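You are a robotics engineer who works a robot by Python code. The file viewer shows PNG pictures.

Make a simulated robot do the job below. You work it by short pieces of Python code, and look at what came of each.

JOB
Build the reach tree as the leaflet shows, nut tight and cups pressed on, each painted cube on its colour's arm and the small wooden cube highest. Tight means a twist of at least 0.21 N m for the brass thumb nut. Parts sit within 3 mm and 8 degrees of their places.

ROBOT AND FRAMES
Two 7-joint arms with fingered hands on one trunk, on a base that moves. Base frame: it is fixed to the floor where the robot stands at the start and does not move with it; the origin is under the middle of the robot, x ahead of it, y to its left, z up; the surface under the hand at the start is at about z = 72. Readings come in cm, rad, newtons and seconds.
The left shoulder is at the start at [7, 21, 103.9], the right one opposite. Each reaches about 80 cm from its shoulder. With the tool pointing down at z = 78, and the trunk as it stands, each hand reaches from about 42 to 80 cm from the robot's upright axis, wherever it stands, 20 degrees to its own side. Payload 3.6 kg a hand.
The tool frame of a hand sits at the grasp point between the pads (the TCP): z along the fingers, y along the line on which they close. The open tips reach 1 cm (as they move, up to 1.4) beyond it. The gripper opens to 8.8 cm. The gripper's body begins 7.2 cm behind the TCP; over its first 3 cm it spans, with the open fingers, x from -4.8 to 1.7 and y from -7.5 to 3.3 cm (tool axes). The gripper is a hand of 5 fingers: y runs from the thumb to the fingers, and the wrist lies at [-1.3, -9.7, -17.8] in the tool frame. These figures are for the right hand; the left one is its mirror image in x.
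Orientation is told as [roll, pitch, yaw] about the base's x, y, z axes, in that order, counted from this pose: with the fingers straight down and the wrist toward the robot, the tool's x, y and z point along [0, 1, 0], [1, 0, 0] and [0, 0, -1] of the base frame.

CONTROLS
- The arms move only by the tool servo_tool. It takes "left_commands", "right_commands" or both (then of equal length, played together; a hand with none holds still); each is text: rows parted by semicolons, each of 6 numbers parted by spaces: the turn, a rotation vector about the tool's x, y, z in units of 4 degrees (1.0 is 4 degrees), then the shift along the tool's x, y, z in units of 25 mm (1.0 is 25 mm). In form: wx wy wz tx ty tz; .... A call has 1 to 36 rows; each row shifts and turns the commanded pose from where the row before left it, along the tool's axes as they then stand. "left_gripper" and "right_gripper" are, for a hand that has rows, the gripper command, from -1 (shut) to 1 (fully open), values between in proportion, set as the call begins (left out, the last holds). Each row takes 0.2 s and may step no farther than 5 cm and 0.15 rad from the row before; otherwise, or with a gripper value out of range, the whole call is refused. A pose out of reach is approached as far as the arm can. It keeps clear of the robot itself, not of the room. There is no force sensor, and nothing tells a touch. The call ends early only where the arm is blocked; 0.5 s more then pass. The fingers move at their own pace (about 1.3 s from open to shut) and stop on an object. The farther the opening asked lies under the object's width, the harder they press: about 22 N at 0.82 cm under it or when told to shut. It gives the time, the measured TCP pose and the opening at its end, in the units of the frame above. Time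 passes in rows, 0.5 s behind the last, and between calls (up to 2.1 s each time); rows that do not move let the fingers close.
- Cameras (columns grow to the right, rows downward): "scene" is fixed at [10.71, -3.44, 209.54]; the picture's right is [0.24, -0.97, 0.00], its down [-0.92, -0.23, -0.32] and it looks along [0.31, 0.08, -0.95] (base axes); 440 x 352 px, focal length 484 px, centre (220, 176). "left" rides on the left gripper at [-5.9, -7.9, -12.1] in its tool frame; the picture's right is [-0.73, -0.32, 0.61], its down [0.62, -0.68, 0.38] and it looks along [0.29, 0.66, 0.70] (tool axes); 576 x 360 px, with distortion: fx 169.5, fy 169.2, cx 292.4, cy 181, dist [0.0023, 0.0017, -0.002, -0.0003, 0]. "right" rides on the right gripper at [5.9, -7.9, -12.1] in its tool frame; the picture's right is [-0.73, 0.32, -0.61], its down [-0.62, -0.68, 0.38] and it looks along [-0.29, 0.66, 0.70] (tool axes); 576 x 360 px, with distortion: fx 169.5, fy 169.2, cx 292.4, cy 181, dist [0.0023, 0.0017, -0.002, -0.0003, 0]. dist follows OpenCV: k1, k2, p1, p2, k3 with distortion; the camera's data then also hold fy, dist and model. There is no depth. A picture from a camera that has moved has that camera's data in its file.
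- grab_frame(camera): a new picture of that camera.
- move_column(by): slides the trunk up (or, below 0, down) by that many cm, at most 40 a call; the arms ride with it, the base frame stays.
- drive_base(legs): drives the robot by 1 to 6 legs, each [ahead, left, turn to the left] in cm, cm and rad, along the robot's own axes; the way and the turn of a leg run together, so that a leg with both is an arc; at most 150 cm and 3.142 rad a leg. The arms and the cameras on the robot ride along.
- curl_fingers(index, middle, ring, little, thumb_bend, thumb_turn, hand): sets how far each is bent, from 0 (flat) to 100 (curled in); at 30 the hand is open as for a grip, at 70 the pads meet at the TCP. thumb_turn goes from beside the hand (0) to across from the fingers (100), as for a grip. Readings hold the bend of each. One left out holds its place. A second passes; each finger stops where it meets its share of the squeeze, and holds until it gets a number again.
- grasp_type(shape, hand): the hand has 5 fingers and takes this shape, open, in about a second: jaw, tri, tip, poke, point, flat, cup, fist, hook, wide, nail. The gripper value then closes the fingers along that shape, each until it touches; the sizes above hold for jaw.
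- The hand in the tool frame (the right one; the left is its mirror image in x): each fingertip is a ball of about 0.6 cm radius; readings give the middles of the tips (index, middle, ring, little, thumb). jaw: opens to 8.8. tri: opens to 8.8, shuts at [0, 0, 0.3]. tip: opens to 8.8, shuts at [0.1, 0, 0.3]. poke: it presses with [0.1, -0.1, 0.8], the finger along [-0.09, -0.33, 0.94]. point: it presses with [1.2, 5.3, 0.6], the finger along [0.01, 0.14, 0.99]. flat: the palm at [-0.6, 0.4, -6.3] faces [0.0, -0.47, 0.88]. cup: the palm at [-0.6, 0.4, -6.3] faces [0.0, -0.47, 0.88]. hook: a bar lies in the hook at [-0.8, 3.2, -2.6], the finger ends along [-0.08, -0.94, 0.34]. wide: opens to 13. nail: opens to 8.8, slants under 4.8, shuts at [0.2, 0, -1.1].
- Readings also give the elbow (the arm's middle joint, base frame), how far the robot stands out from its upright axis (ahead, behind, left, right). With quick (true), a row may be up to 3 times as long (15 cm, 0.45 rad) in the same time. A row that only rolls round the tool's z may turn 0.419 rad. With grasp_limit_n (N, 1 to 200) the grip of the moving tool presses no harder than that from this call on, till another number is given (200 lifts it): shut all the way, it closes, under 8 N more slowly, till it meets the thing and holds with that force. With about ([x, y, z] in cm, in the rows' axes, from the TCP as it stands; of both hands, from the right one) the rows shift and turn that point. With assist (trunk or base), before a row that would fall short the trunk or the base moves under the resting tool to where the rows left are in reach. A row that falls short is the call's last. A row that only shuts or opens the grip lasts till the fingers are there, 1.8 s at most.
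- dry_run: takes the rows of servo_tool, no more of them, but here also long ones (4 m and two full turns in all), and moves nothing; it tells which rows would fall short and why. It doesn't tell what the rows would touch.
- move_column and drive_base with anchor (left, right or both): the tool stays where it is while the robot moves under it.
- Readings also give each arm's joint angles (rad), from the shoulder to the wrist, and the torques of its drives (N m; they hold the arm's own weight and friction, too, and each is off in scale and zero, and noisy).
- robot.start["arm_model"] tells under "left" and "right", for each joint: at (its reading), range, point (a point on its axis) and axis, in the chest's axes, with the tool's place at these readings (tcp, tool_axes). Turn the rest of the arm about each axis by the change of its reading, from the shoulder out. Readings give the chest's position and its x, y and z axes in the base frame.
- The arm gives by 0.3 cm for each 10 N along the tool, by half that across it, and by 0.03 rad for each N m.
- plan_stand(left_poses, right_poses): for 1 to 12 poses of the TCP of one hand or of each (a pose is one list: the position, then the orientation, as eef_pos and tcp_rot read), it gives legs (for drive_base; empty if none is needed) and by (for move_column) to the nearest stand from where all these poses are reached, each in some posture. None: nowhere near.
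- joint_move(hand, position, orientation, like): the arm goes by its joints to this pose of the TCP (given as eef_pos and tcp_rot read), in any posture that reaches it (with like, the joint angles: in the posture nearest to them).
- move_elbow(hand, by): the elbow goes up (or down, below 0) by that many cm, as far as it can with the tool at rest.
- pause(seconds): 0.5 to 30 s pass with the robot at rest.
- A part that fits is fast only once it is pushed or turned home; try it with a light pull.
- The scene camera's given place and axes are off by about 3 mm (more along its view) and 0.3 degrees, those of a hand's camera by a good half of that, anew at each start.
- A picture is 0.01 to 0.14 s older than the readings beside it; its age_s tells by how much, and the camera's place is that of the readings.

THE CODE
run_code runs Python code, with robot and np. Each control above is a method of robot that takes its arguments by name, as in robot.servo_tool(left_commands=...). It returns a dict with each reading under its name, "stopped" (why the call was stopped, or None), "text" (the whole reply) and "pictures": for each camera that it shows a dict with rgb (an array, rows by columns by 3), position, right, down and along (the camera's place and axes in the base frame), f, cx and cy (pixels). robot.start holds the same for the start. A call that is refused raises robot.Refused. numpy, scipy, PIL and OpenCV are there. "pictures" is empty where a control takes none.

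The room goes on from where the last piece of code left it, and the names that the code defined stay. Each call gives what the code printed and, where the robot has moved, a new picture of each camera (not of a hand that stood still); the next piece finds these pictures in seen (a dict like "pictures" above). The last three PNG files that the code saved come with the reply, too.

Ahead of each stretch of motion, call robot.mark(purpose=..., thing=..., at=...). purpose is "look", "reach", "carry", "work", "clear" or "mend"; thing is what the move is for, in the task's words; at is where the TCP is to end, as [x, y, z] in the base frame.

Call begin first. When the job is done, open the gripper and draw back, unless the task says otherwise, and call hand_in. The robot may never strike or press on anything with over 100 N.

Request:
begin()

```text
The code runs in /workdir/runs/start0.
clock: 0.0
left_eef_pos: [43.69, 36.51, 98.0]
left_tcp_rot: [-0.002, 0.002, -0.001]
left_opening: 8.79
left_shape: jaw
left_bend: [30.0, 30.0, 30.0, 30.0, 30.0, 97.0]
left_fingertips: [[-0.47, 4.93, 0.19], [0.92, 5.06, 0.26], [2.32, 4.98, -0.05], [3.58, 4.82, -1.6], [-0.01, -5.01, 0.07]]
left_joint angles: [0.164, 1.658, 0.206, 2.149, 1.484, -1.297, 0.62]
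left_joint torques: [5.14, 9.95, 6.08, -2.07, -0.29, 0.5, -0.02]
left_elbow: [9.11, 51.22, 107.65]
right_eef_pos: [54.97, -5.13, 101.36]
right_tcp_rot: [-0.001, 0.001, 0.0]
right_opening: 8.76
right_shape: jaw
right_bend: [30.0, 30.0, 30.0, 30.0, 30.0, 97.0]
right_fingertips: [[0.43, 4.92, 0.21], [-0.91, 4.95, 0.29], [-2.32, 4.99, 0.1], [-3.54, 4.78, -1.58], [-0.01, -4.99, 0.15]]
right_joint angles: [2.033, 0.49, -1.67, 1.719, 1.379, -1.412, 1.253]
right_joint torques: [12.69, 0.3, 6.87, -2.36, -0.55, 0.1, -0.02]
right_elbow: [32.81, -32.83, 116.19]
trunk travel left (down, up): [-57.5, 36.5]
robot x, y, heading: [-0.29, 0.27, -0.001]
stands out: [61.3, 26.7, 58.5, 39.1]
chest position: [0.29, 0.01, 103.83]
chest axes: [[1.0, 0.0, -0.0024], [0.0, 1.0, -0.0011], [0.0024, 0.0011, 1.0]]
at 0 s; pictures: scene, right, left
```

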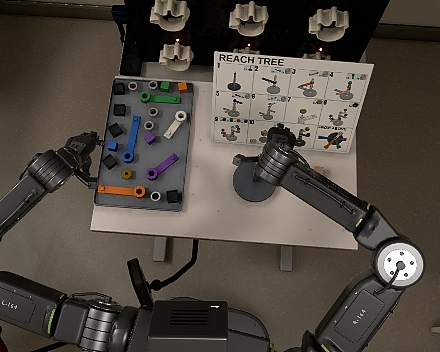

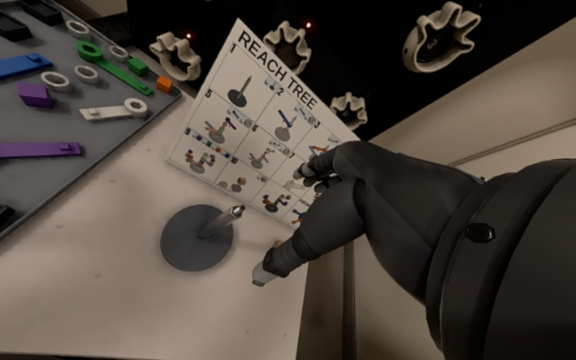

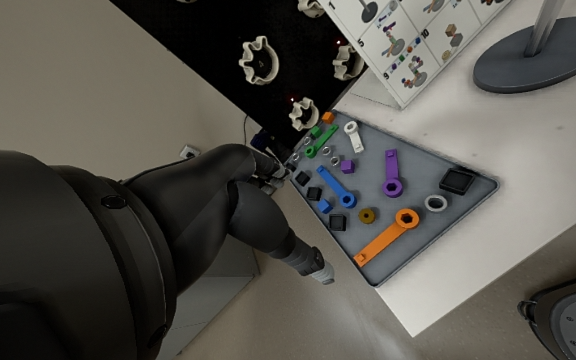

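```python
from PIL import Image
import cv2, os, json
print(os.getcwd())
print(robot.start.keys())
for k,v in robot.start['pictures'].items():
    print(k, {a:(b if a!='rgb' else b.shape) for a,b in v.items()})
def save(img,name,scale=1,box=None):
    if box is not None:
        x0,y0,x1,y1=box; img=img[y0:y1,x0:x1]
    im=Image.fromarray(img)
    if scale!=1: im=im.resize((int(im.width*scale),int(im.height*scale)),Image.BICUBIC)
    im.save(name)
P=robot.start['pictures']
save(P['scene']['rgb'],'s0.png',4)
save(P['scene']['rgb'],'s1.png',9,(205,45,375,160))
save(P['right']['rgb'],'r0.png',5,(150,10,380,290))
print(robot.start['arm_model'])
```

```text
/workdir/runs/start0
dict_keys(['stopped', 'text', 'clock', 'left_eef_pos', 'left_tcp_rot', 'left_opening', 'left_shape', 'left_bend', 'left_fingertips', 'left_joint angles', 'left_joint torques', 'left_elbow', 'right_eef_pos', 'right_tcp_rot', 'right_opening', 'right_shape', 'right_bend', 'right_fingertips', 'right_joint angles', 'right_joint torques', 'right_elbow', 'trunk travel left (down, up)', 'robot x, y, heading', 'stands out', 'chest position', 'chest axes', 'pictures', 'arm_model'])
scene {'position': array([ 10.71,  -3.44, 209.54]), 'right': array([ 0.2419, -0.9703,  0.    ]), 'down': array([-0.9199, -0.2293, -0.318 ]), 'along': array([ 0.3085,  0.0769, -0.9481]), 'f': 483.6, 'cx': 220.0, 'cy': 176.0, 'age_s': 0.06, 'rgb': (352, 440, 3)}
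right {'position': array([ 47.02,   0.73, 113.41]), 'right': array([ 0.3231, -0.7261,  0.6069]), 'down': array([-0.6819, -0.6234, -0.3828]), 'along': array([ 0.6562, -0.2901, -0.6965]), 'f': 169.5, 'cx': 292.4, 'cy': 181.0, 'fy': 169.2, 'dist': array([ 0.0023,  0.0017, -0.002 , -0.0003,  0.    ]), 'model': 'radial', 'age_s': 0.024, 'rgb': (360, 576, 3)}
left {'position': array([ 35.73,  30.76, 110.13]), 'right': array([-0.3225, -0.7268, -0.6065]), 'down': array([-0.6827,  0.6225, -0.3827]), 'along': array([ 0.6556,  0.2905, -0.6969]), 'f': 169.5, 'cx': 292.4, 'cy': 181.0, 'fy': 169.2, 'dist': array([ 0.0023,  0.0017, -0.002 , -0.0003,  0.    ]), 'model': 'radial', 'age_s': 0.048, 'rgb': (360, 576, 3)}
{'left': {'at': [0.16493, 1.65841, 0.20612, 2.14815, 1.48301, -1.29626, 0.61942], 'range': [[-1.15192, 2.96706], [-0.40143, 2.56563], [-2.56563, 2.56563], [0.03491, 2.51327], [-2.86234, 2.86234], [-1.41372, 1.41372], [-3.00197, 3.00197]], 'point': [[6.75, 14.12, 0.05], [6.75, 20.91, 0.05], [6.62, 30.08, 0.86], [9.02, 51.42, 3.8], [17.81, 48.61, 6.98], [33.42, 37.54, 12.08], [36.74, 37.54, 7.7]], 'axis': [[0.0, -1.0, -0.0011], [0.986, -0.0002, 0.1665], [0.0146, -0.9961, -0.0874], [0.3641, 0.0867, -0.9273], [-0.7882, 0.5591, -0.2572], [-0.4623, -0.8138, -0.3522], [-0.6047, -0.0011, 0.7964]], 'slides': [False, False, False, False, False, False, False], 'tcp': [43.17, 36.3, -5.67], 'tool_axes': [[-0.0001, 1.0, 0.0013], [1.0, 0.0001, 0.0037], [0.0037, 0.0013, -1.0]]}, 'right': {'at': [2.03296, 0.49026, -1.67098, 1.71967, 1.37933, -1.4118, 1.25315], 'range': [[-1.15192, 2.96706], [-0.40143, 2.56563], [-2.56563, 2.56563], [0.03491, 2.51327], [-2.86234, 2.86234], [-1.41372, 1.41372], [-3.00197, 3.00197]], 'point': [[6.75, -14.35, 0.01], [6.75, -21.15, 0.01], [14.01, -25.48, 3.64],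 [32.3, -33.05, 12.47], [37.95, -25.29, 14.23], [44.72, -6.71, 15.45], [48.04, -6.71, 11.07]], 'axis': [[0.0, -1.0, -0.0011], [0.448, 0.001, -0.894], [0.7887, -0.4713, 0.3947], [-0.4036, 0.0873, 0.9107], [0.3415, 0.9379, 0.0615], [0.7565, -0.3131, 0.5742], [0.6048, 0.0008, -0.7964]], 'slides': [False, False, False, False, False, False, False], 'tcp': [54.47, -5.44, -2.3], 'tool_axes': [[0.0003, 1.0, 0.0011], [1.0, -0.0003, 0.0037], [0.0037, 0.0011, -1.0]]}}
at 0 s; pictures: s0.png, s1.png, r0.png
```

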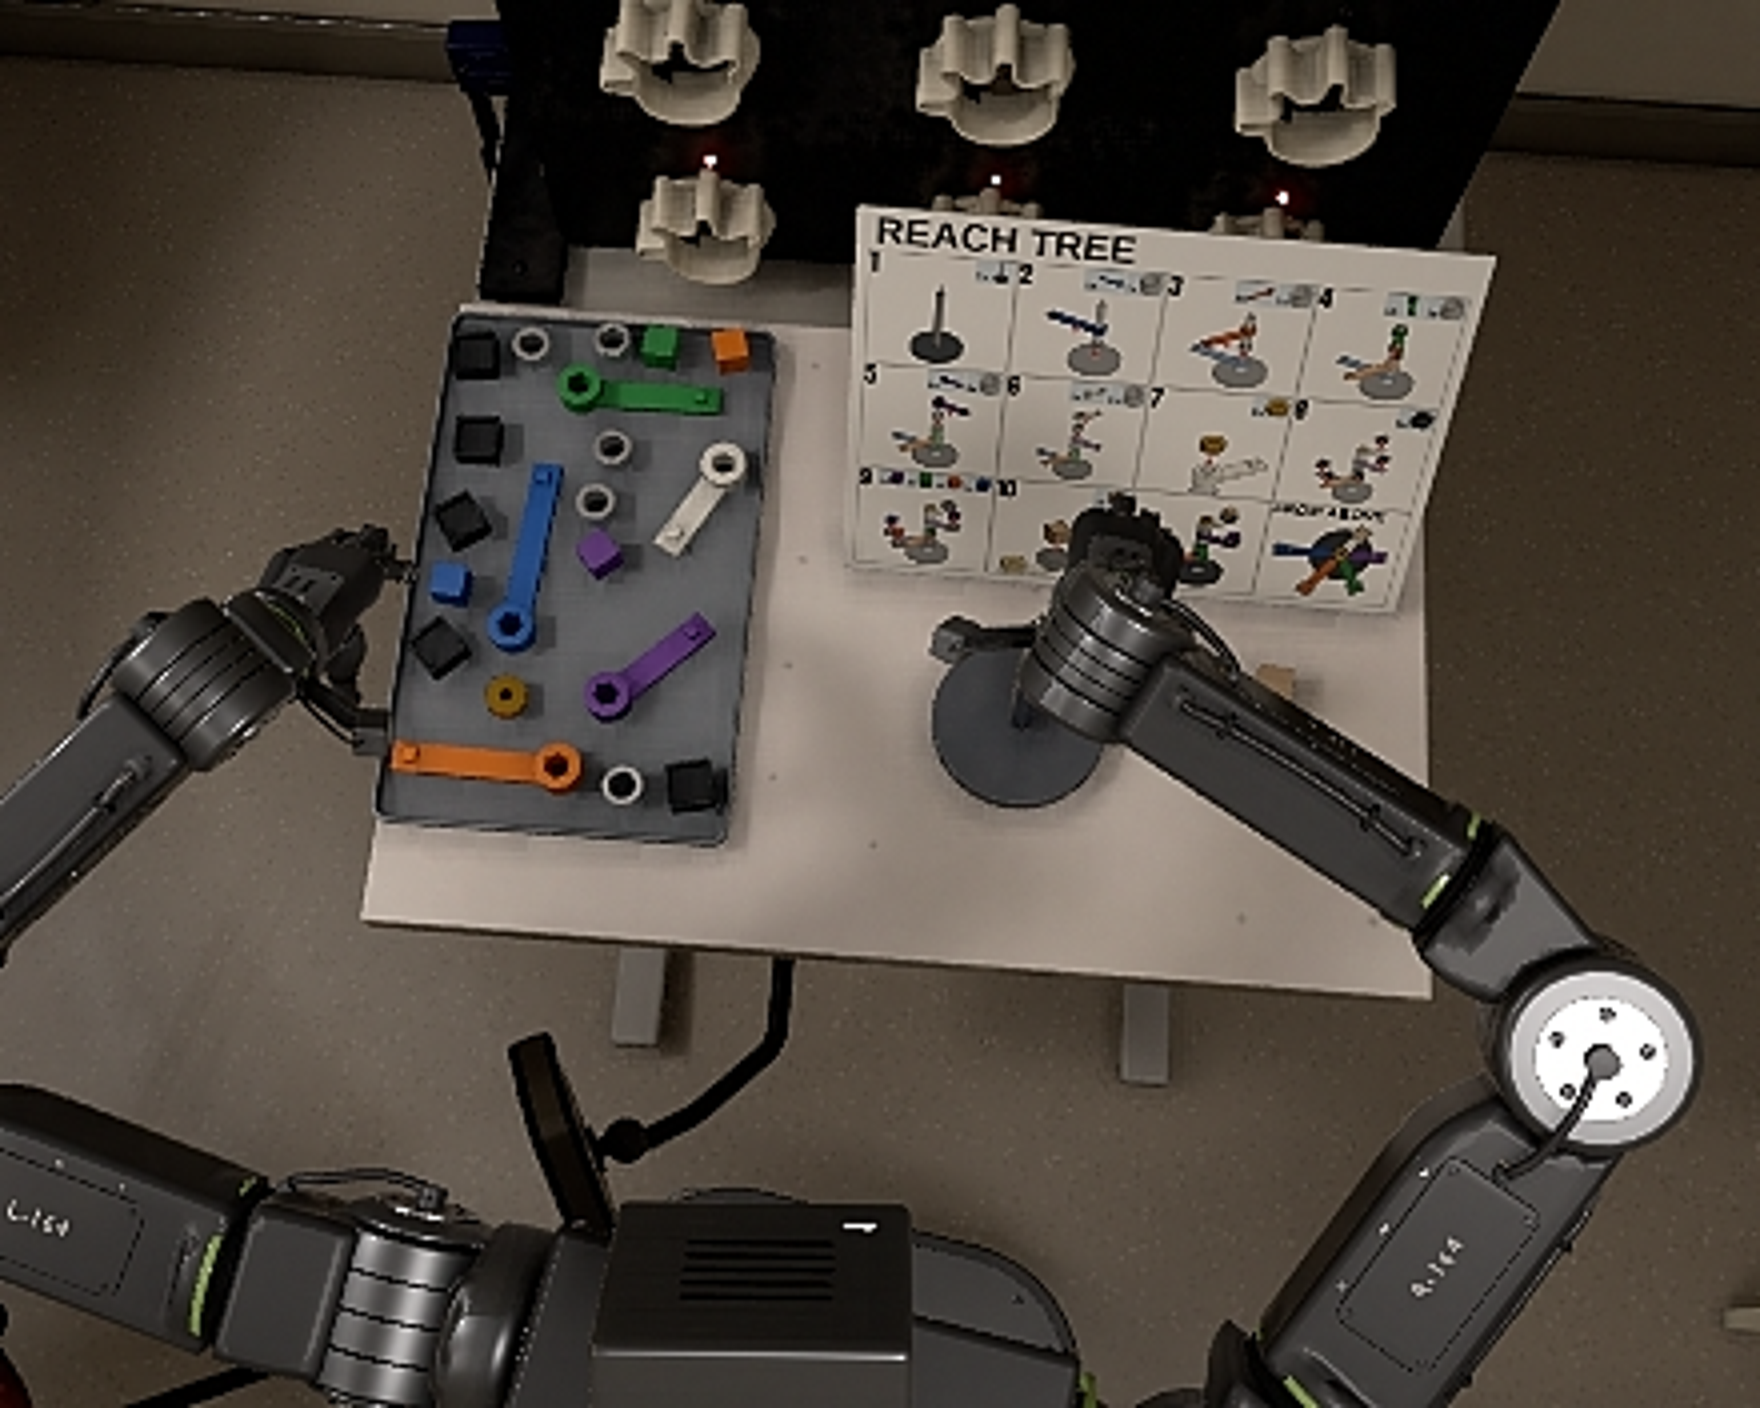

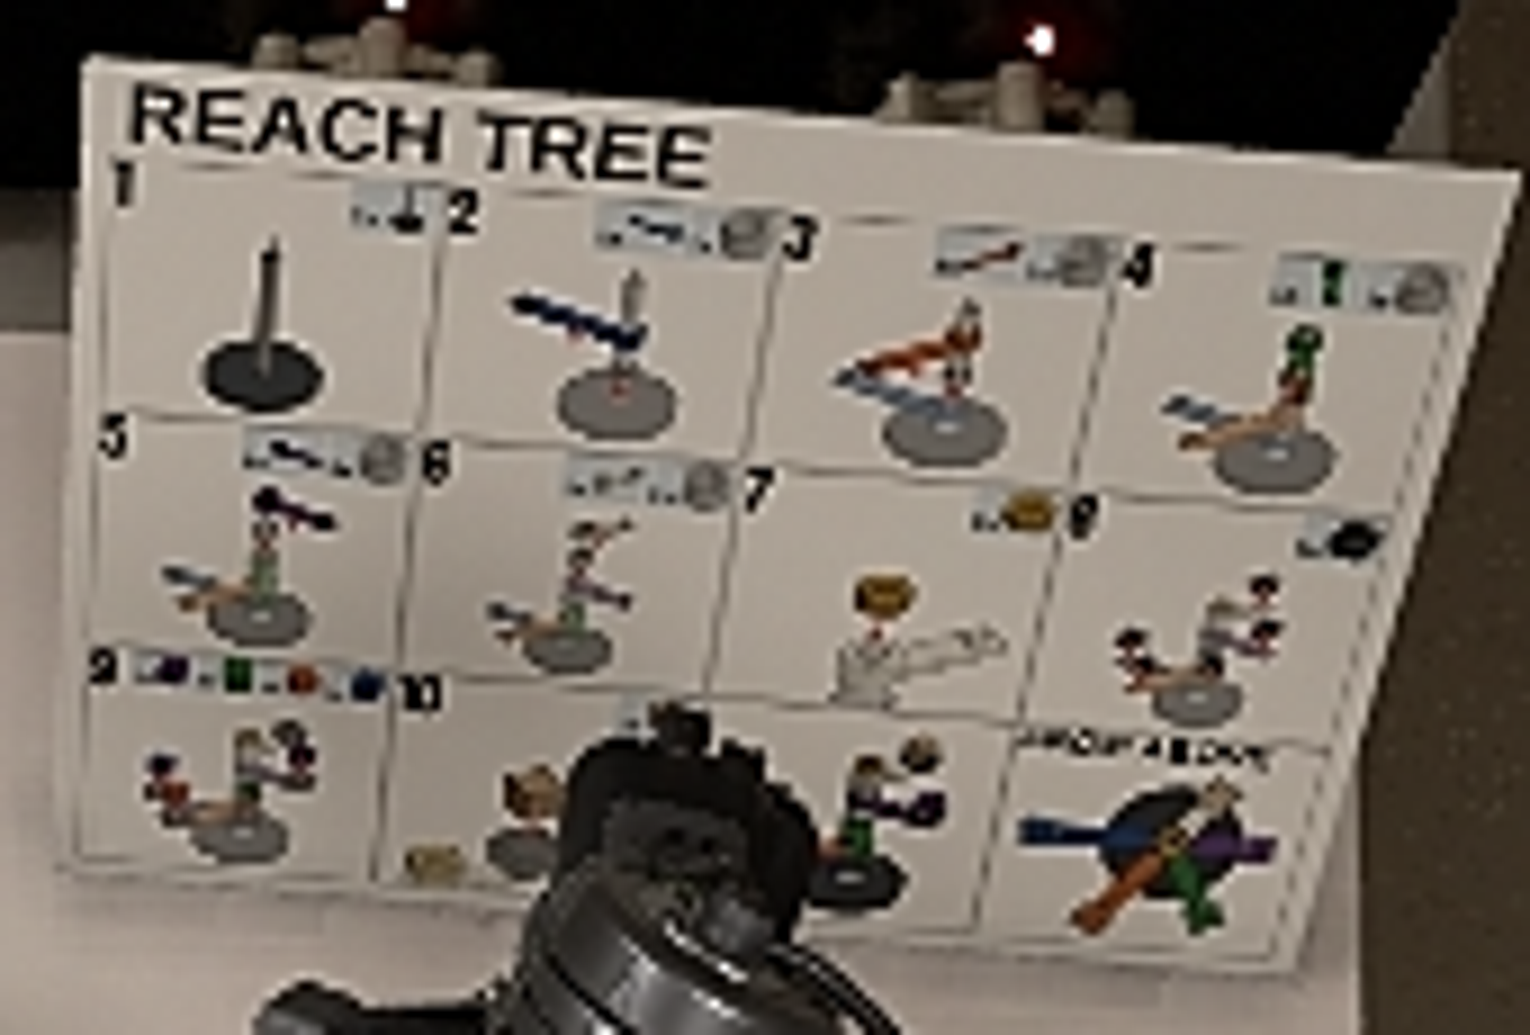

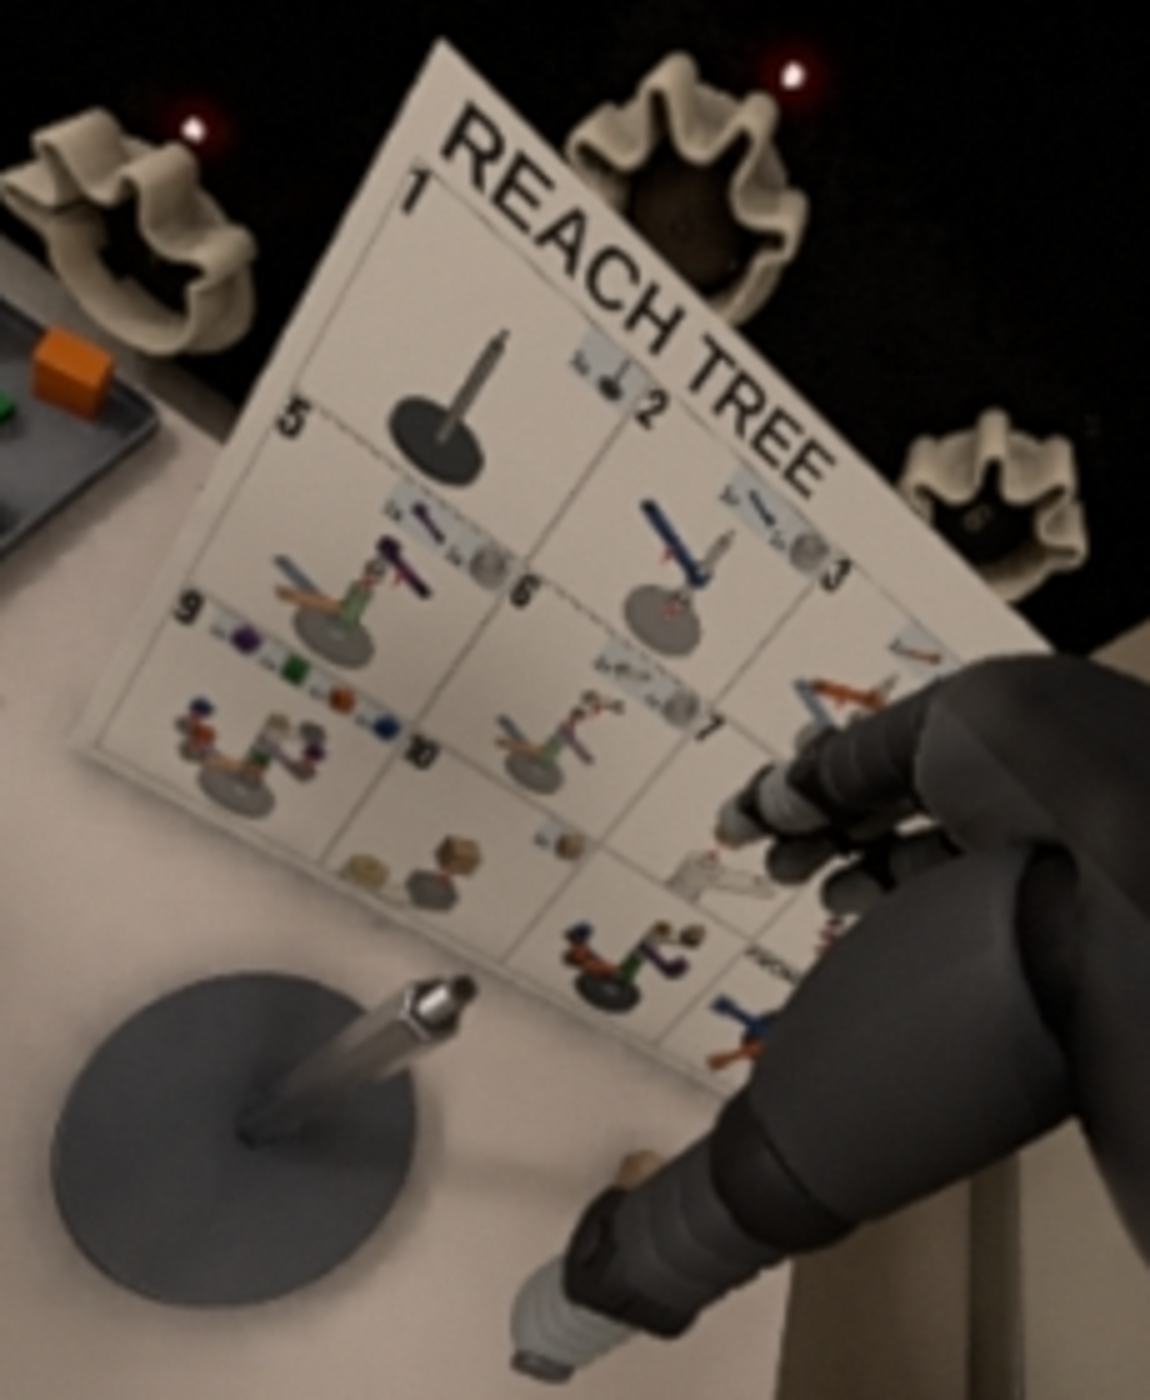

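```python
save(P['scene']['rgb'],'s1.png',10,(85,70,205,220))
save(P['left']['rgb'],'l0.png',6,(270,90,510,300))
save(P['right']['rgb'],'r0.png',7,(0,0,200,200))
```

```text
at 0 s; pictures: s1.png, l0.png, r0.png
```

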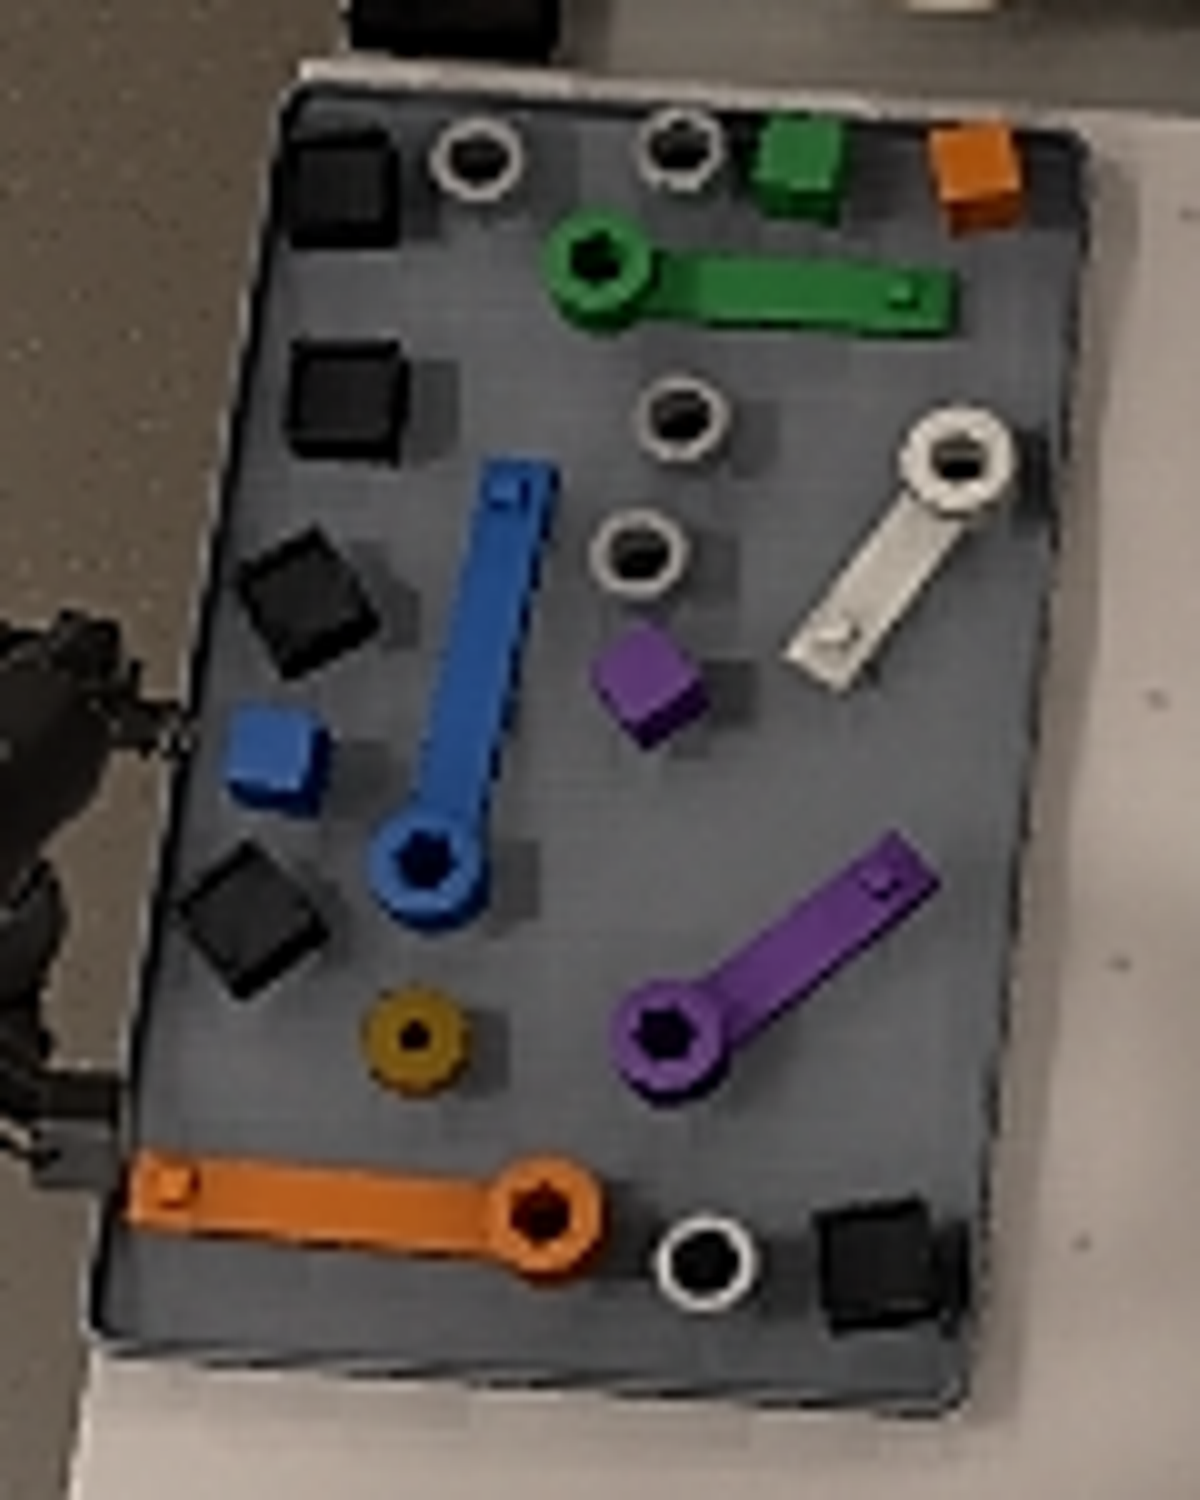

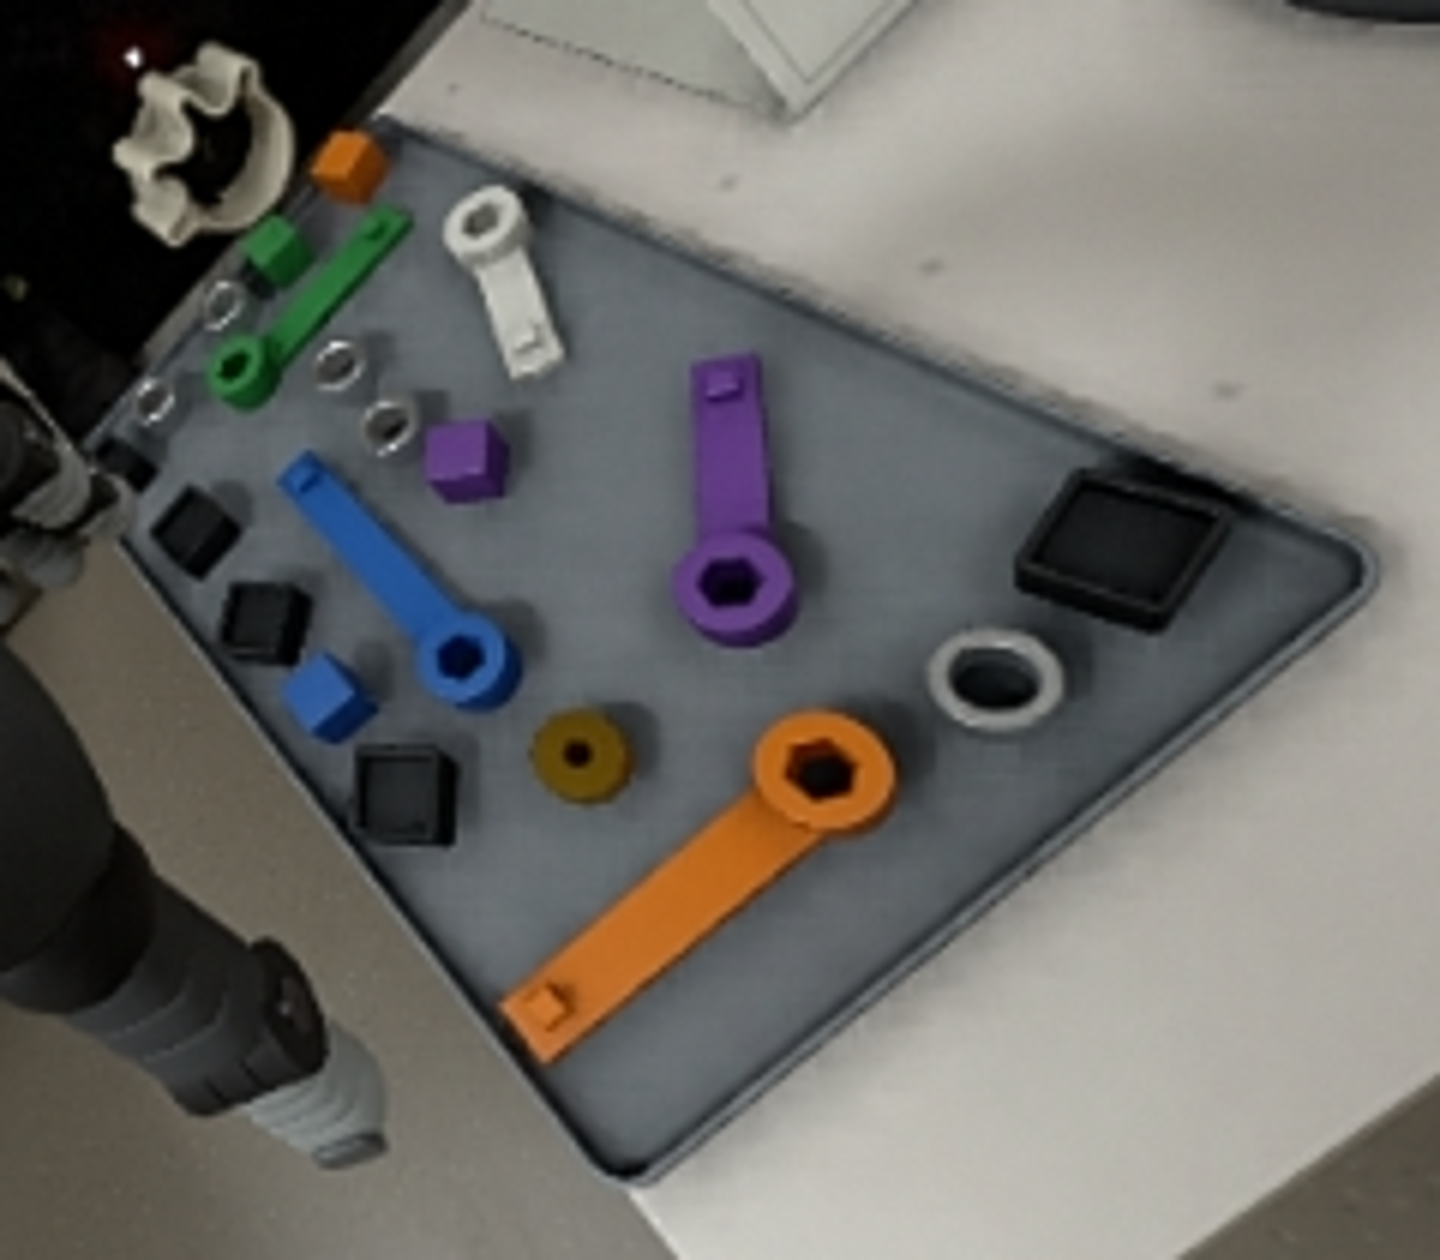

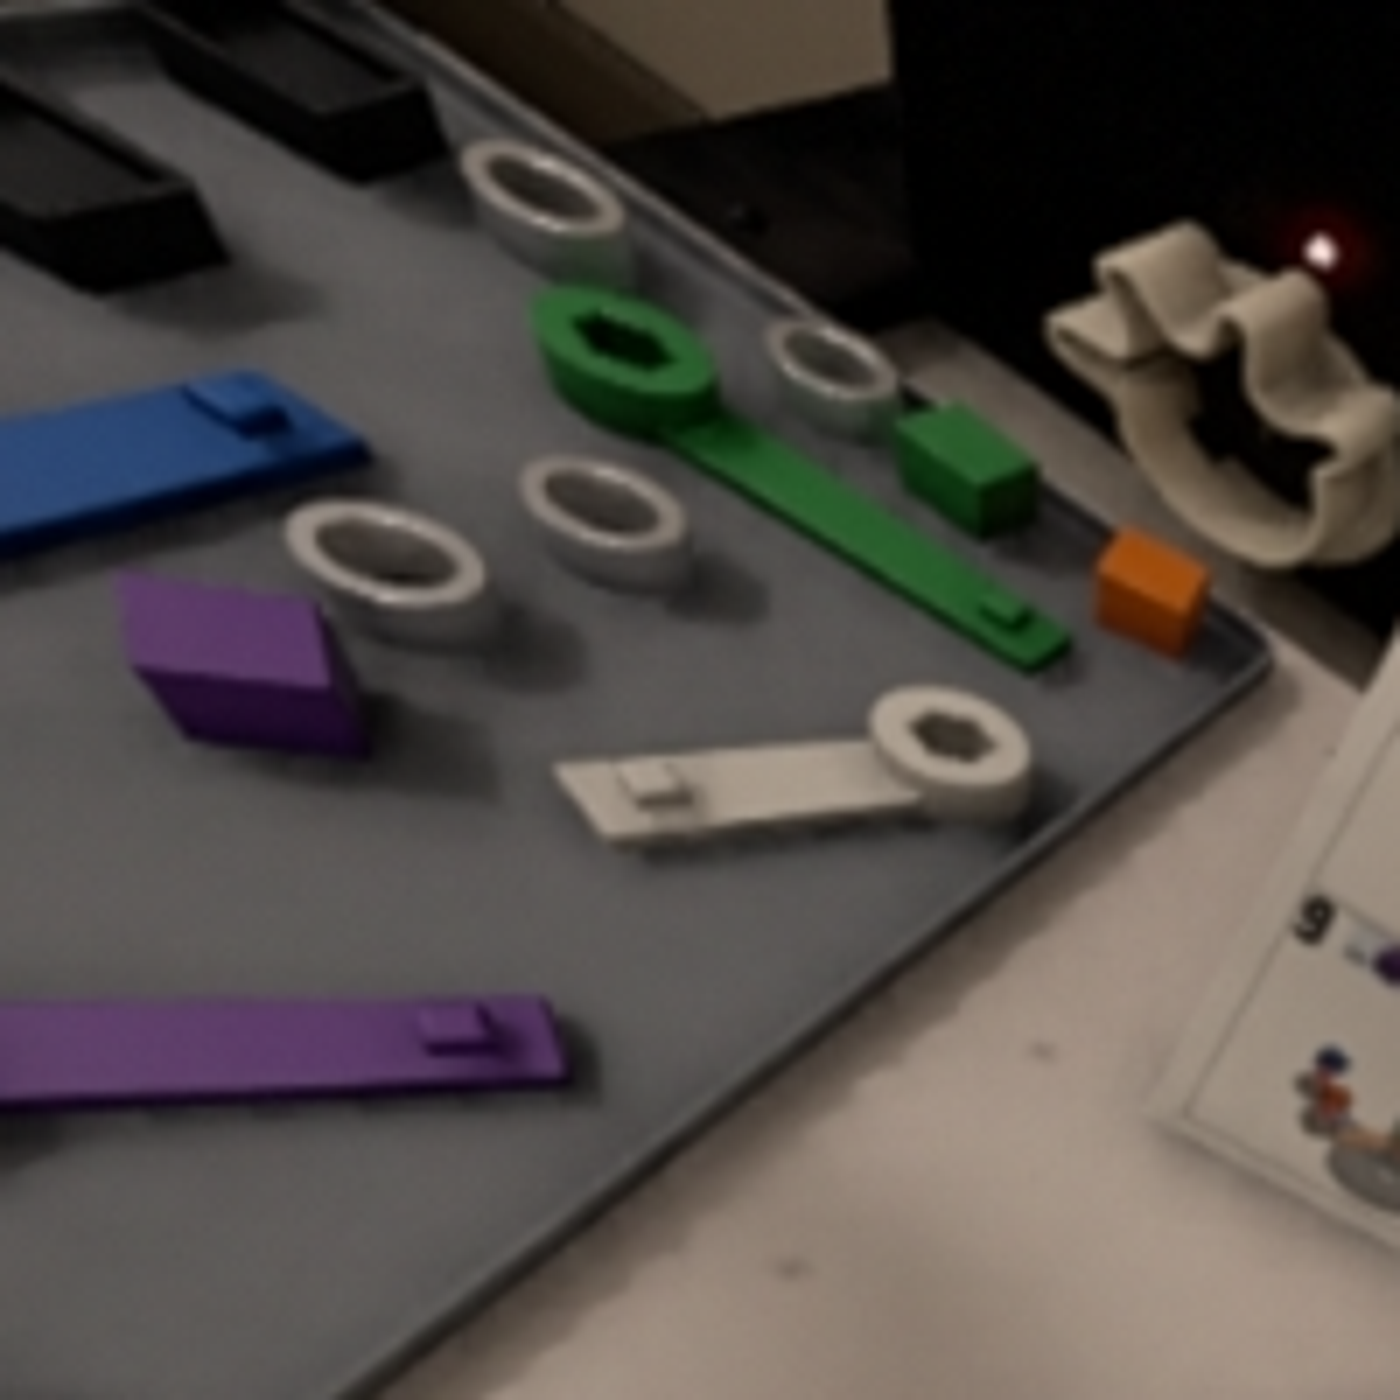

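```python
from scipy.spatial.transform import Rotation as Rot
from scipy.optimize import least_squares
np.set_printoptions(precision=2,suppress=True,linewidth=150)
def camR(c): return np.array([c['right'],c['down'],c['along']],float)
def proj(c,X):
    X=np.atleast_2d(np.array(X,float)); q=(X-np.array(c['position']))@camR(c).T
    x=q[:,0]/q[:,2]; y=q[:,1]/q[:,2]
    if 'dist' in c:
        k1,k2,p1,p2,k3=c['dist']; r2=x*x+y*y; s=1+k1*r2+k2*r2*r2+k3*r2**3
        x,y=x*s+2*p1*x*y+p2*(r2+2*x*x), y*s+p1*(r2+2*y*y)+2*p2*x*y
    return np.stack([c['f']*x+c['cx'],c.get('fy',c['f'])*y+c['cy']],1)
def ray(c,uv):
    u,v=uv
    if 'dist' in c:
        K=np.array([[c['f'],0,c['cx']],[0,c['fy'],c['cy']],[0,0,1]])
        x,y=cv2.undistortPointsIter(np.array([[[u,v]]],float),K,np.array(c['dist'],float),None,None,(3,50,1e-9))[0,0]
    else: x,y=(u-c['cx'])/c['f'],(v-c['cy'])/c['f']
    d=np.array([x,y,1])@camR(c); return d/np.linalg.norm(d)
def onz(c,uv,z):
    d=ray(c,uv); p=np.array(c['position']); return p+d*(z-p[2])/d[2]
def tri(obs):
    A=np.zeros((3,3));b=np.zeros(3)
    for c,uv in obs:
        d=ray(c,uv);M=np.eye(3)-np.outer(d,d);A+=M;b+=M@np.array(c['position'])
    X=np.linalg.solve(A,b)
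    return X,[np.round(proj(c,X)[0]-np.array(uv),1) for c,uv in obs]
S,L,Rr=P['scene'],P['left'],P['right']
fs=lambda x,y:(85+x/10-.5,70+y/10-.5)
fl=lambda x,y:(270+x/6-.5,90+y/6-.5)
fr=lambda x,y:(x/7-.5,y/7-.5)
pts={'white hub':[(S,fs(957,458)),(L,fl(483,222)),(Rr,fr(950,737))],
'green hub':[(S,fs(598,258)),(L,fl(235,365)),(Rr,fr(620,342))],
'blue hub':[(S,fs(426,860)),(L,fl(460,658))],
'purple hub':[(S,fs(665,1033)),(L,fl(731,581))],
'orange hub':[(S,fs(545,1213)),(L,fl(823,770))],
'nut':[(S,fs(414,1037)),(L,fl(577,753))],
'sp near':[(S,fs(706,1262)),(L,fl(995,680))],
'sp mid1':[(S,fs(638,552)),(L,fl(388,427)),(Rr,fr(385,553))],
'sp mid2':[(S,fs(682,418)),(L,fl(337,364)),(Rr,fr(603,503))],
'sp far1':[(S,fs(680,150)),(L,fl(220,303)),(Rr,fr(832,362))],
'sp far2':[(S,fs(478,158)),(L,fl(153,400)),(Rr,fr(543,190))],
'white peg':[(S,fs(838,633)),(L,fl(526,336)),(Rr,fr(648,777))],
'purple peg':[(S,fs(880,877)),(L,fl(722,381)),(Rr,fr(452,1024))],
'blue peg':[(S,fs(505,490)),(L,fl(303,478)),(Rr,fr(232,400))],
'green peg':[(S,fs(902,290)),(L,fl(375,230)),(Rr,fr(1003,607))],
'orange peg':[(S,fs(172,1185)),(L,fl(545,1002))],
'cup near':[(S,fs(878,1262)),(L,fl(1122,540))],
'orange cube':[(S,fs(975,163)),(L,fl(343,155)),(Rr,fr(1150,565))],
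'green cube':[(S,fs(798,153)),(L,fl(268,243)),(Rr,fr(963,445))],
'purple cube':[(S,fs(645,672)),(L,fl(458,450)),(Rr,fr(225,628))],
'blue cube':[(S,fs(270,745)),(L,fl(320,688))],
}
for k,o in pts.items(): print(k,*tri(o))
for n,uv in dict(fl=(362/4,917/4),fr=(1431/4,996/4),bl=(460/4,305/4),base=(1020/4,720/4),wood=(1275/4,680/4)).items(): print(n,onz(S,uv,72))
save(P['left']['rgb'],'l0.png',5,(330,0,576,140))
```

```text
white hub [70.38 23.88 75.08] [array([0.3, 0.6]), array([-0.9, -0.1]), array([-0. ,  0.2])]
green hub [74.24 36.51 75.07] [array([0.3, 0.7]), array([-0.9,  0. ]), array([0.6, 0.4])]
blue hub [53.84 35.64 75.26] [array([0.3, 0.5]), array([-0.8, -0.1])]
purple hub [50.16 27.14 75.96] [array([0. , 0.4]), array([-0.5, -0.3])]
orange hub [44.07 28.94 76.06] [array([-0.1,  0.2]), array([-0.2, -0.3])]
nut [48.18 34.12 76.29] [array([0.1, 0.4]), array([-0.4, -0.3])]
sp near [43.91 24.14 75.53] [array([-0.1,  0.2]), array([-0.3, -0.3])]
sp mid1 [65.11 32.56 74.75] [array([0.2, 0.6]), array([-1. , -0.3]), array([0.3, 0.6])]
sp mid2 [69.77 32.53 74.91] [array([0.2, 0.4]), array([-0.7, -0.1]), array([0.1, 0.4])]
sp far1 [78.74 35.24 74.87] [array([0.3, 0.2]), array([-0.4,  0. ]), array([-0. ,  0.2])]
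sp far2 [76.91 41.27 74.73] [array([0.4, 0.5]), array([-0.9,  0. ]), array([0.5, 0.7])]
white peg [64.19 25.96 74.63] [array([0.3, 0.2]), array([-0.8, -0.2]), array([-0.5,  0.5])]
purple peg [56.86 22.55 74.67] [array([0.3, 0.3]), array([-0.6, -0. ]), array([-0.5, -0. ])]
blue peg [66.29 37.06 74.35] [array([0.8, 0.7]), array([-1.3,  0.1]), array([0.1, 0.4])]
green peg [75.87 27.25 74.21] [array([0.3, 0.7]), array([-1.2, -0.2]), array([0.2, 0.7])]
orange peg [41.7  38.51 79.34] [array([ 0.4, -0.4]), array([0.2, 1.1])]
cup near [45.28 19.39 75.13] [array([0., 0.]), array([ 0., -0.])]
orange cube [79.97 25.94 75.72] [array([0.2, 0.6]), array([-1. , -0.2]), array([0.1, 0.7])]
green cube [79.15 31.46 75.4 ] [array([0.3, 0.6]), array([-0.7, -0. ]), array([0.3, 0.4])]
purple cube [61.06 30.95 75.72] [array([0.4, 0.5]), array([-1. , -0.2]), array([-0.2,  0.5])]
blue cube [56.12 40.96 75.63] [array([1. , 0.6]), array([-1.3,  0.4])]
fl [30.64 40.14 72.  ]
fr [ 43.65 -35.76  72.  ]
bl [80.18 48.75 72.  ]
base [56.77 -2.75 72.  ]
wood [ 64.51 -20.69  72.  ]
at 0 s; pictures: l0.png
```

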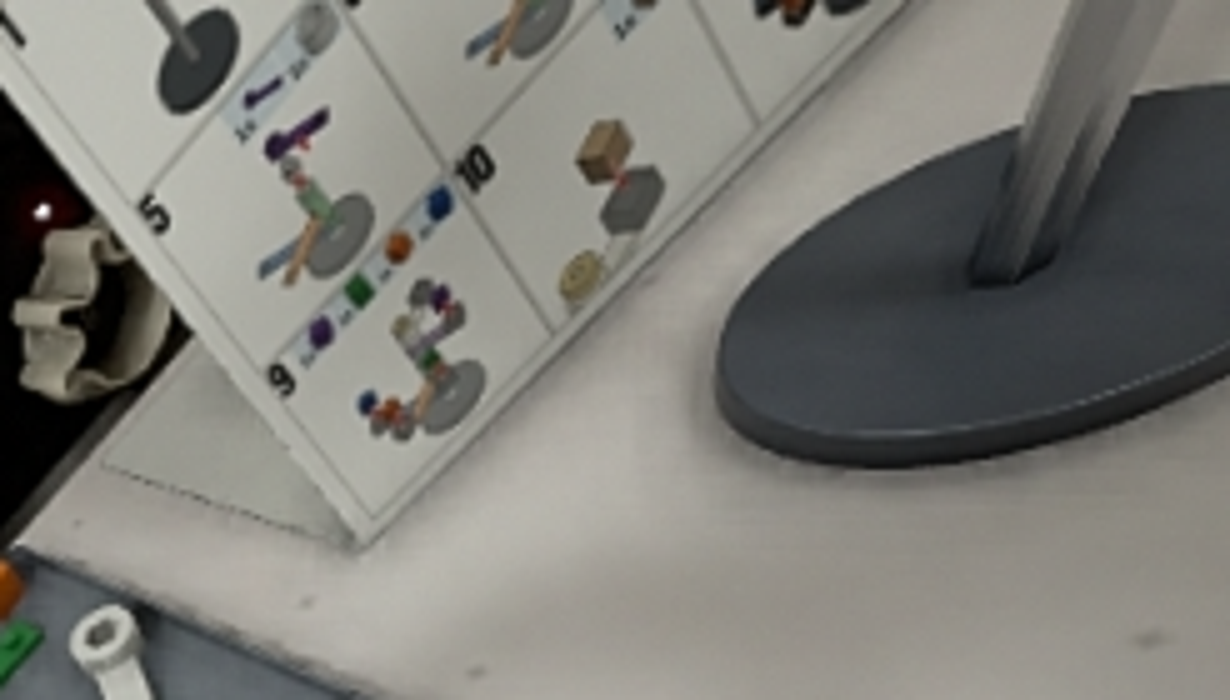

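```python
AM=robot.start['arm_model']
R0=np.array([[0,1,0],[1,0,0],[0,0,-1]],float).T  # columns tool x,y,z
def rpy2R(rpy): return Rot.from_euler('xyz',rpy).as_matrix()@R0
def R2rpy(R): return Rot.from_matrix(R@R0.T).as_euler('xyz')
def fk(hand,q,full=False):
    m=AM[hand]; R=np.eye(3); t=np.zeros(3); pts=[]
    for i in range(7):
        a=np.array(m['axis'][i]);a=a/np.linalg.norm(a);p=np.array(m['point'][i])
        pts.append(R@p+t)
        Ri=Rot.from_rotvec(a*(q[i]-m['at'][i])).as_matrix()
        t=t+R@(p-Ri@p); R=R@Ri
    out=(R@np.array(m['tcp'])+t, R@np.array(m['tool_axes']).T)
    return out+(np.array(pts),) if full else out
st=robot.start
CH=np.array(st['chest position']); CA=np.array(st['chest axes']).T
for h in ['left','right']:
    p,R=fk(h,st[h+'_joint angles']); print(CA@p+CH, st[h+'_eef_pos'], R2rpy(CA@R))
save(P['right']['rgb'],'r0.png',12,(155,195,260,280))
def grid(img,box,scale,step=5):
    x0,y0,x1,y1=box
    im=np.array(Image.fromarray(img[y0:y1,x0:x1]).resize(((x1-x0)*scale,(y1-y0)*scale),Image.BICUBIC))
    return im
g=[robot.grab_frame(camera='right') for i in range(6)]
print(g[0].keys(), g[0]['text'][:300])
av=np.mean([x['pictures']['right']['rgb'] for x in g],0)
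av=np.clip(av*1.3,0,255).astype(np.uint8)
save(av,'r1.png',20,(205,195,255,240))
print([x['pictures']['right']['position'] for x in g],[x['clock'] if 'clock' in x else None for x in g])
```

```text
[43.41 36.27 97.95] [43.69, 36.51, 98.0] [-0.  0. -0.]
[ 54.77  -5.42 101.45] [54.97, -5.13, 101.36] [ 0. -0. -0.]
dict_keys(['stopped', 'text', 'taken', 'pictures']) taken
[array([ 47.02,   0.73, 113.41]), array([ 47.02,   0.73, 113.41]), array([ 47.02,   0.73, 113.41]), array([ 47.02,   0.73, 113.41]), array([ 47.02,   0.73, 113.41]), array([ 47.02,   0.73, 113.41])] [None, None, None, None, None, None]
at 0 s; pictures: r0.png, r1.png
```

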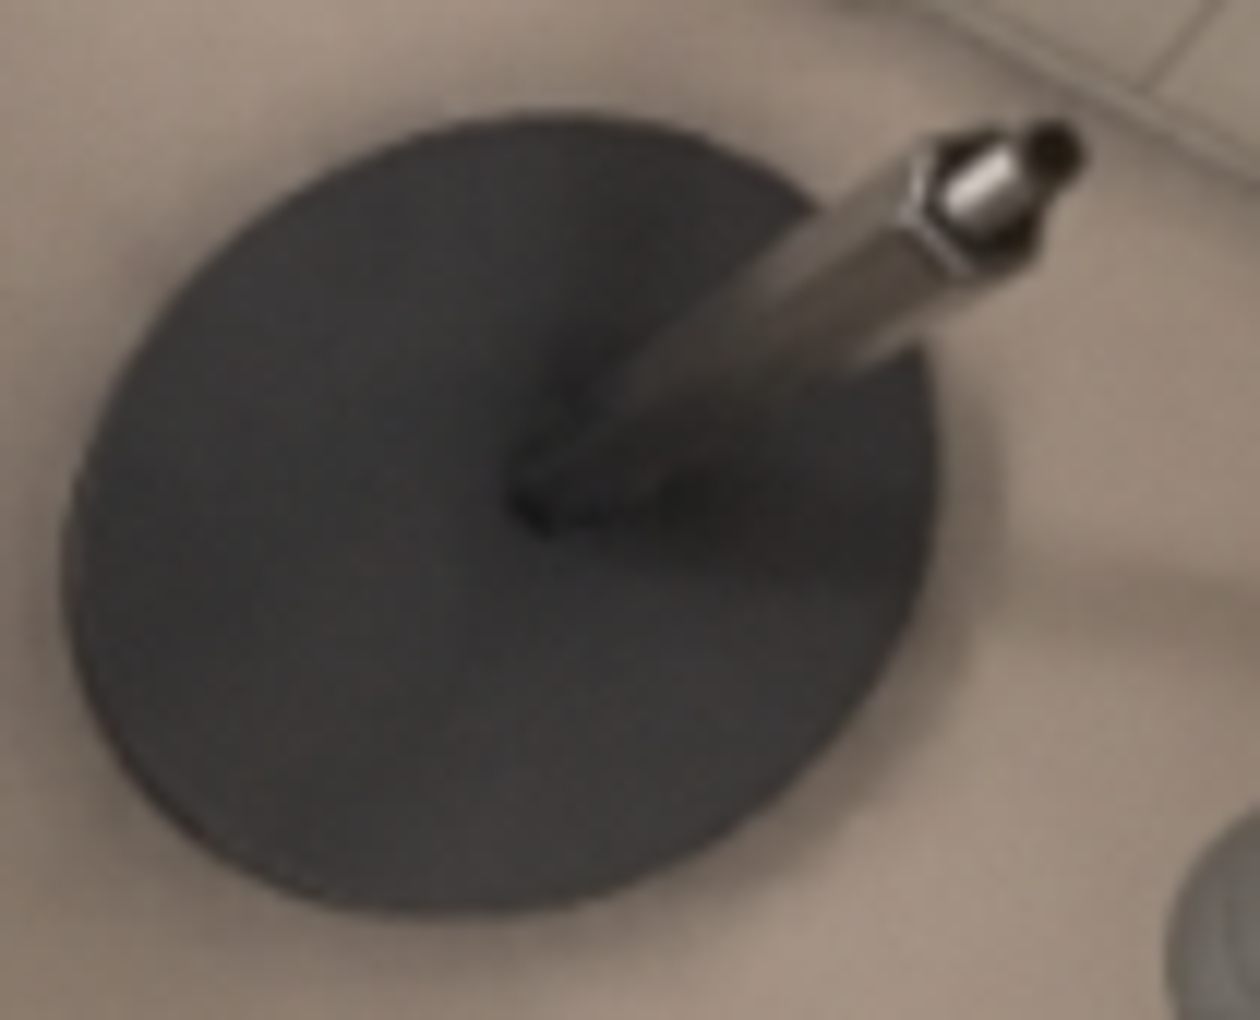

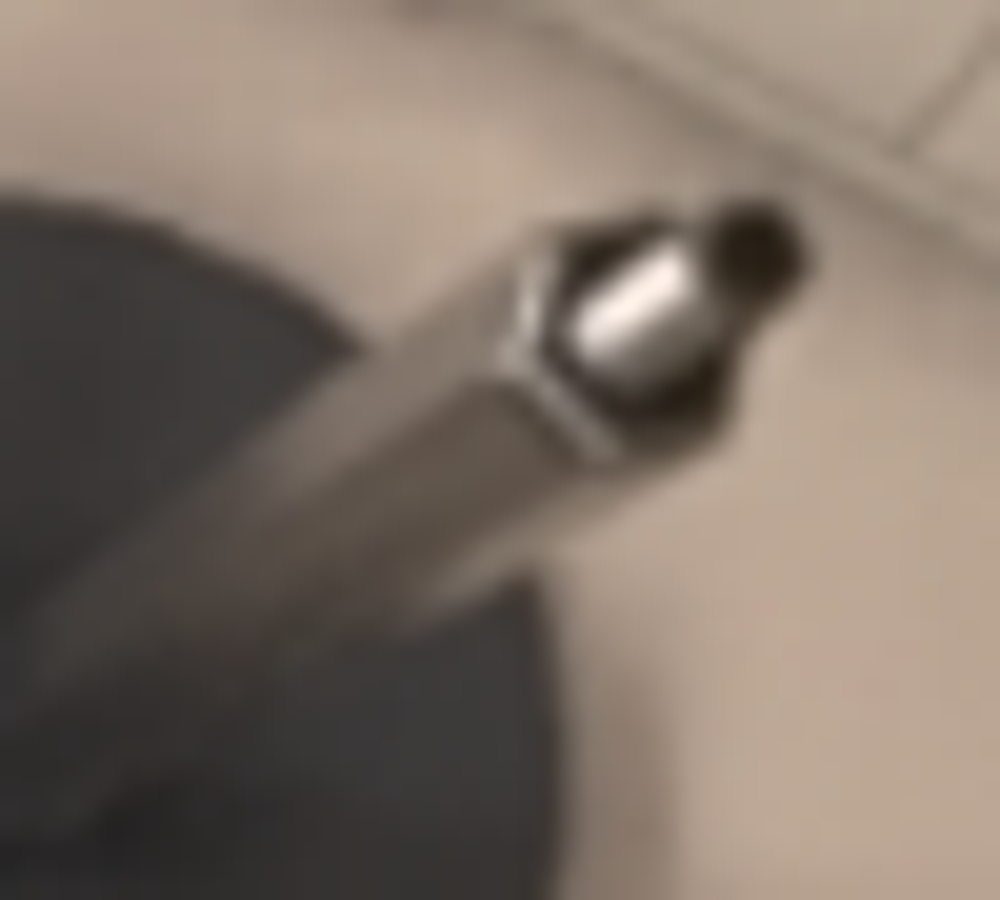

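```python
# base rim fit in right / left / scene cameras
f12=lambda x,y:(155+x/12-.5,195+y/12-.5)
rim=[f12(*p) for p in [(570,115),(400,142),(230,240),(110,400),(940,480),(900,625),(780,780),(750,160)]]
X=np.array([onz(Rr,p,73)[:2] for p in rim])
def circ(X):
    r=least_squares(lambda a:np.linalg.norm(X-a[:2],axis=1)-a[2],[*X.mean(0),3]); return r.x,r.fun
print(circ(X))
f20=lambda x,y:(205+x/20-.5,195+y/20-.5)
c0=circ(X)[0][:2]
for nm,uv in dict(tip=f20(755,255),hex=f20(630,335)).items():
    zs=np.arange(80,100,.05); e=[np.linalg.norm(onz(Rr,uv,z)[:2]-c0) for z in zs]; i=np.argmin(e); print(nm,zs[i],e[i],onz(Rr,uv,zs[i]))
hexv=[f20(*p) for p in [(540,230),(505,365),(605,470),(720,430)]]
for z in [90]: print([onz(Rr,p,z) for p in hexv])
# leaflet corners
s4=lambda x,y:(x/4-.5,y/4-.5); r5=lambda x,y:(150+x/5-.5,10+y/5-.5); l5=lambda x,y:(330+x/5-.5,y/5-.5)
print('TL',tri([(S,s4(858,205)),(Rr,r5(440,36))]))
print('BL',tri([(S,s4(846,568)),(Rr,r5(70,748)),(L,l5(360,547))]))
print('BR',onz(S,s4(1396,612),72.2),'TR',[onz(S,s4(1497,257),z) for z in (90,95,100)])
```

```text
(array([56.41, -2.67,  6.58]), array([-0.02, -0.01,  0.01,  0.02,  0.07, -0.  , -0.05, -0.03]))
tip 94.19999999999919 0.14766882051149538 [56.36 -2.8  94.2 ]
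hex 92.1999999999993 0.11980658693105008 [56.38 -2.78 92.2 ]
[array([57.61, -2.2 , 90.  ]), array([56.65, -2.55, 90.  ]), array([56.44, -3.53, 90.  ]), array([57.15, -4.06, 90.  ])]
TL (array([80.05, 15.51, 99.11]), [array([-0.1,  0.1]), array([0.2, 0.1])])
BL (array([65.24, 13.08, 73.05]), [array([-0.3, -0.1]), array([ 0.4, -0.1]), array([ 0.5, -0. ])])
BR [ 72.19 -28.44  72.2 ] TR [array([ 92.6 , -27.83,  90.  ]), array([ 89.18, -26.81,  95.  ]), array([ 85.75, -25.79, 100.  ])]
at 0 s; pictures: none, as the robot has not moved
```

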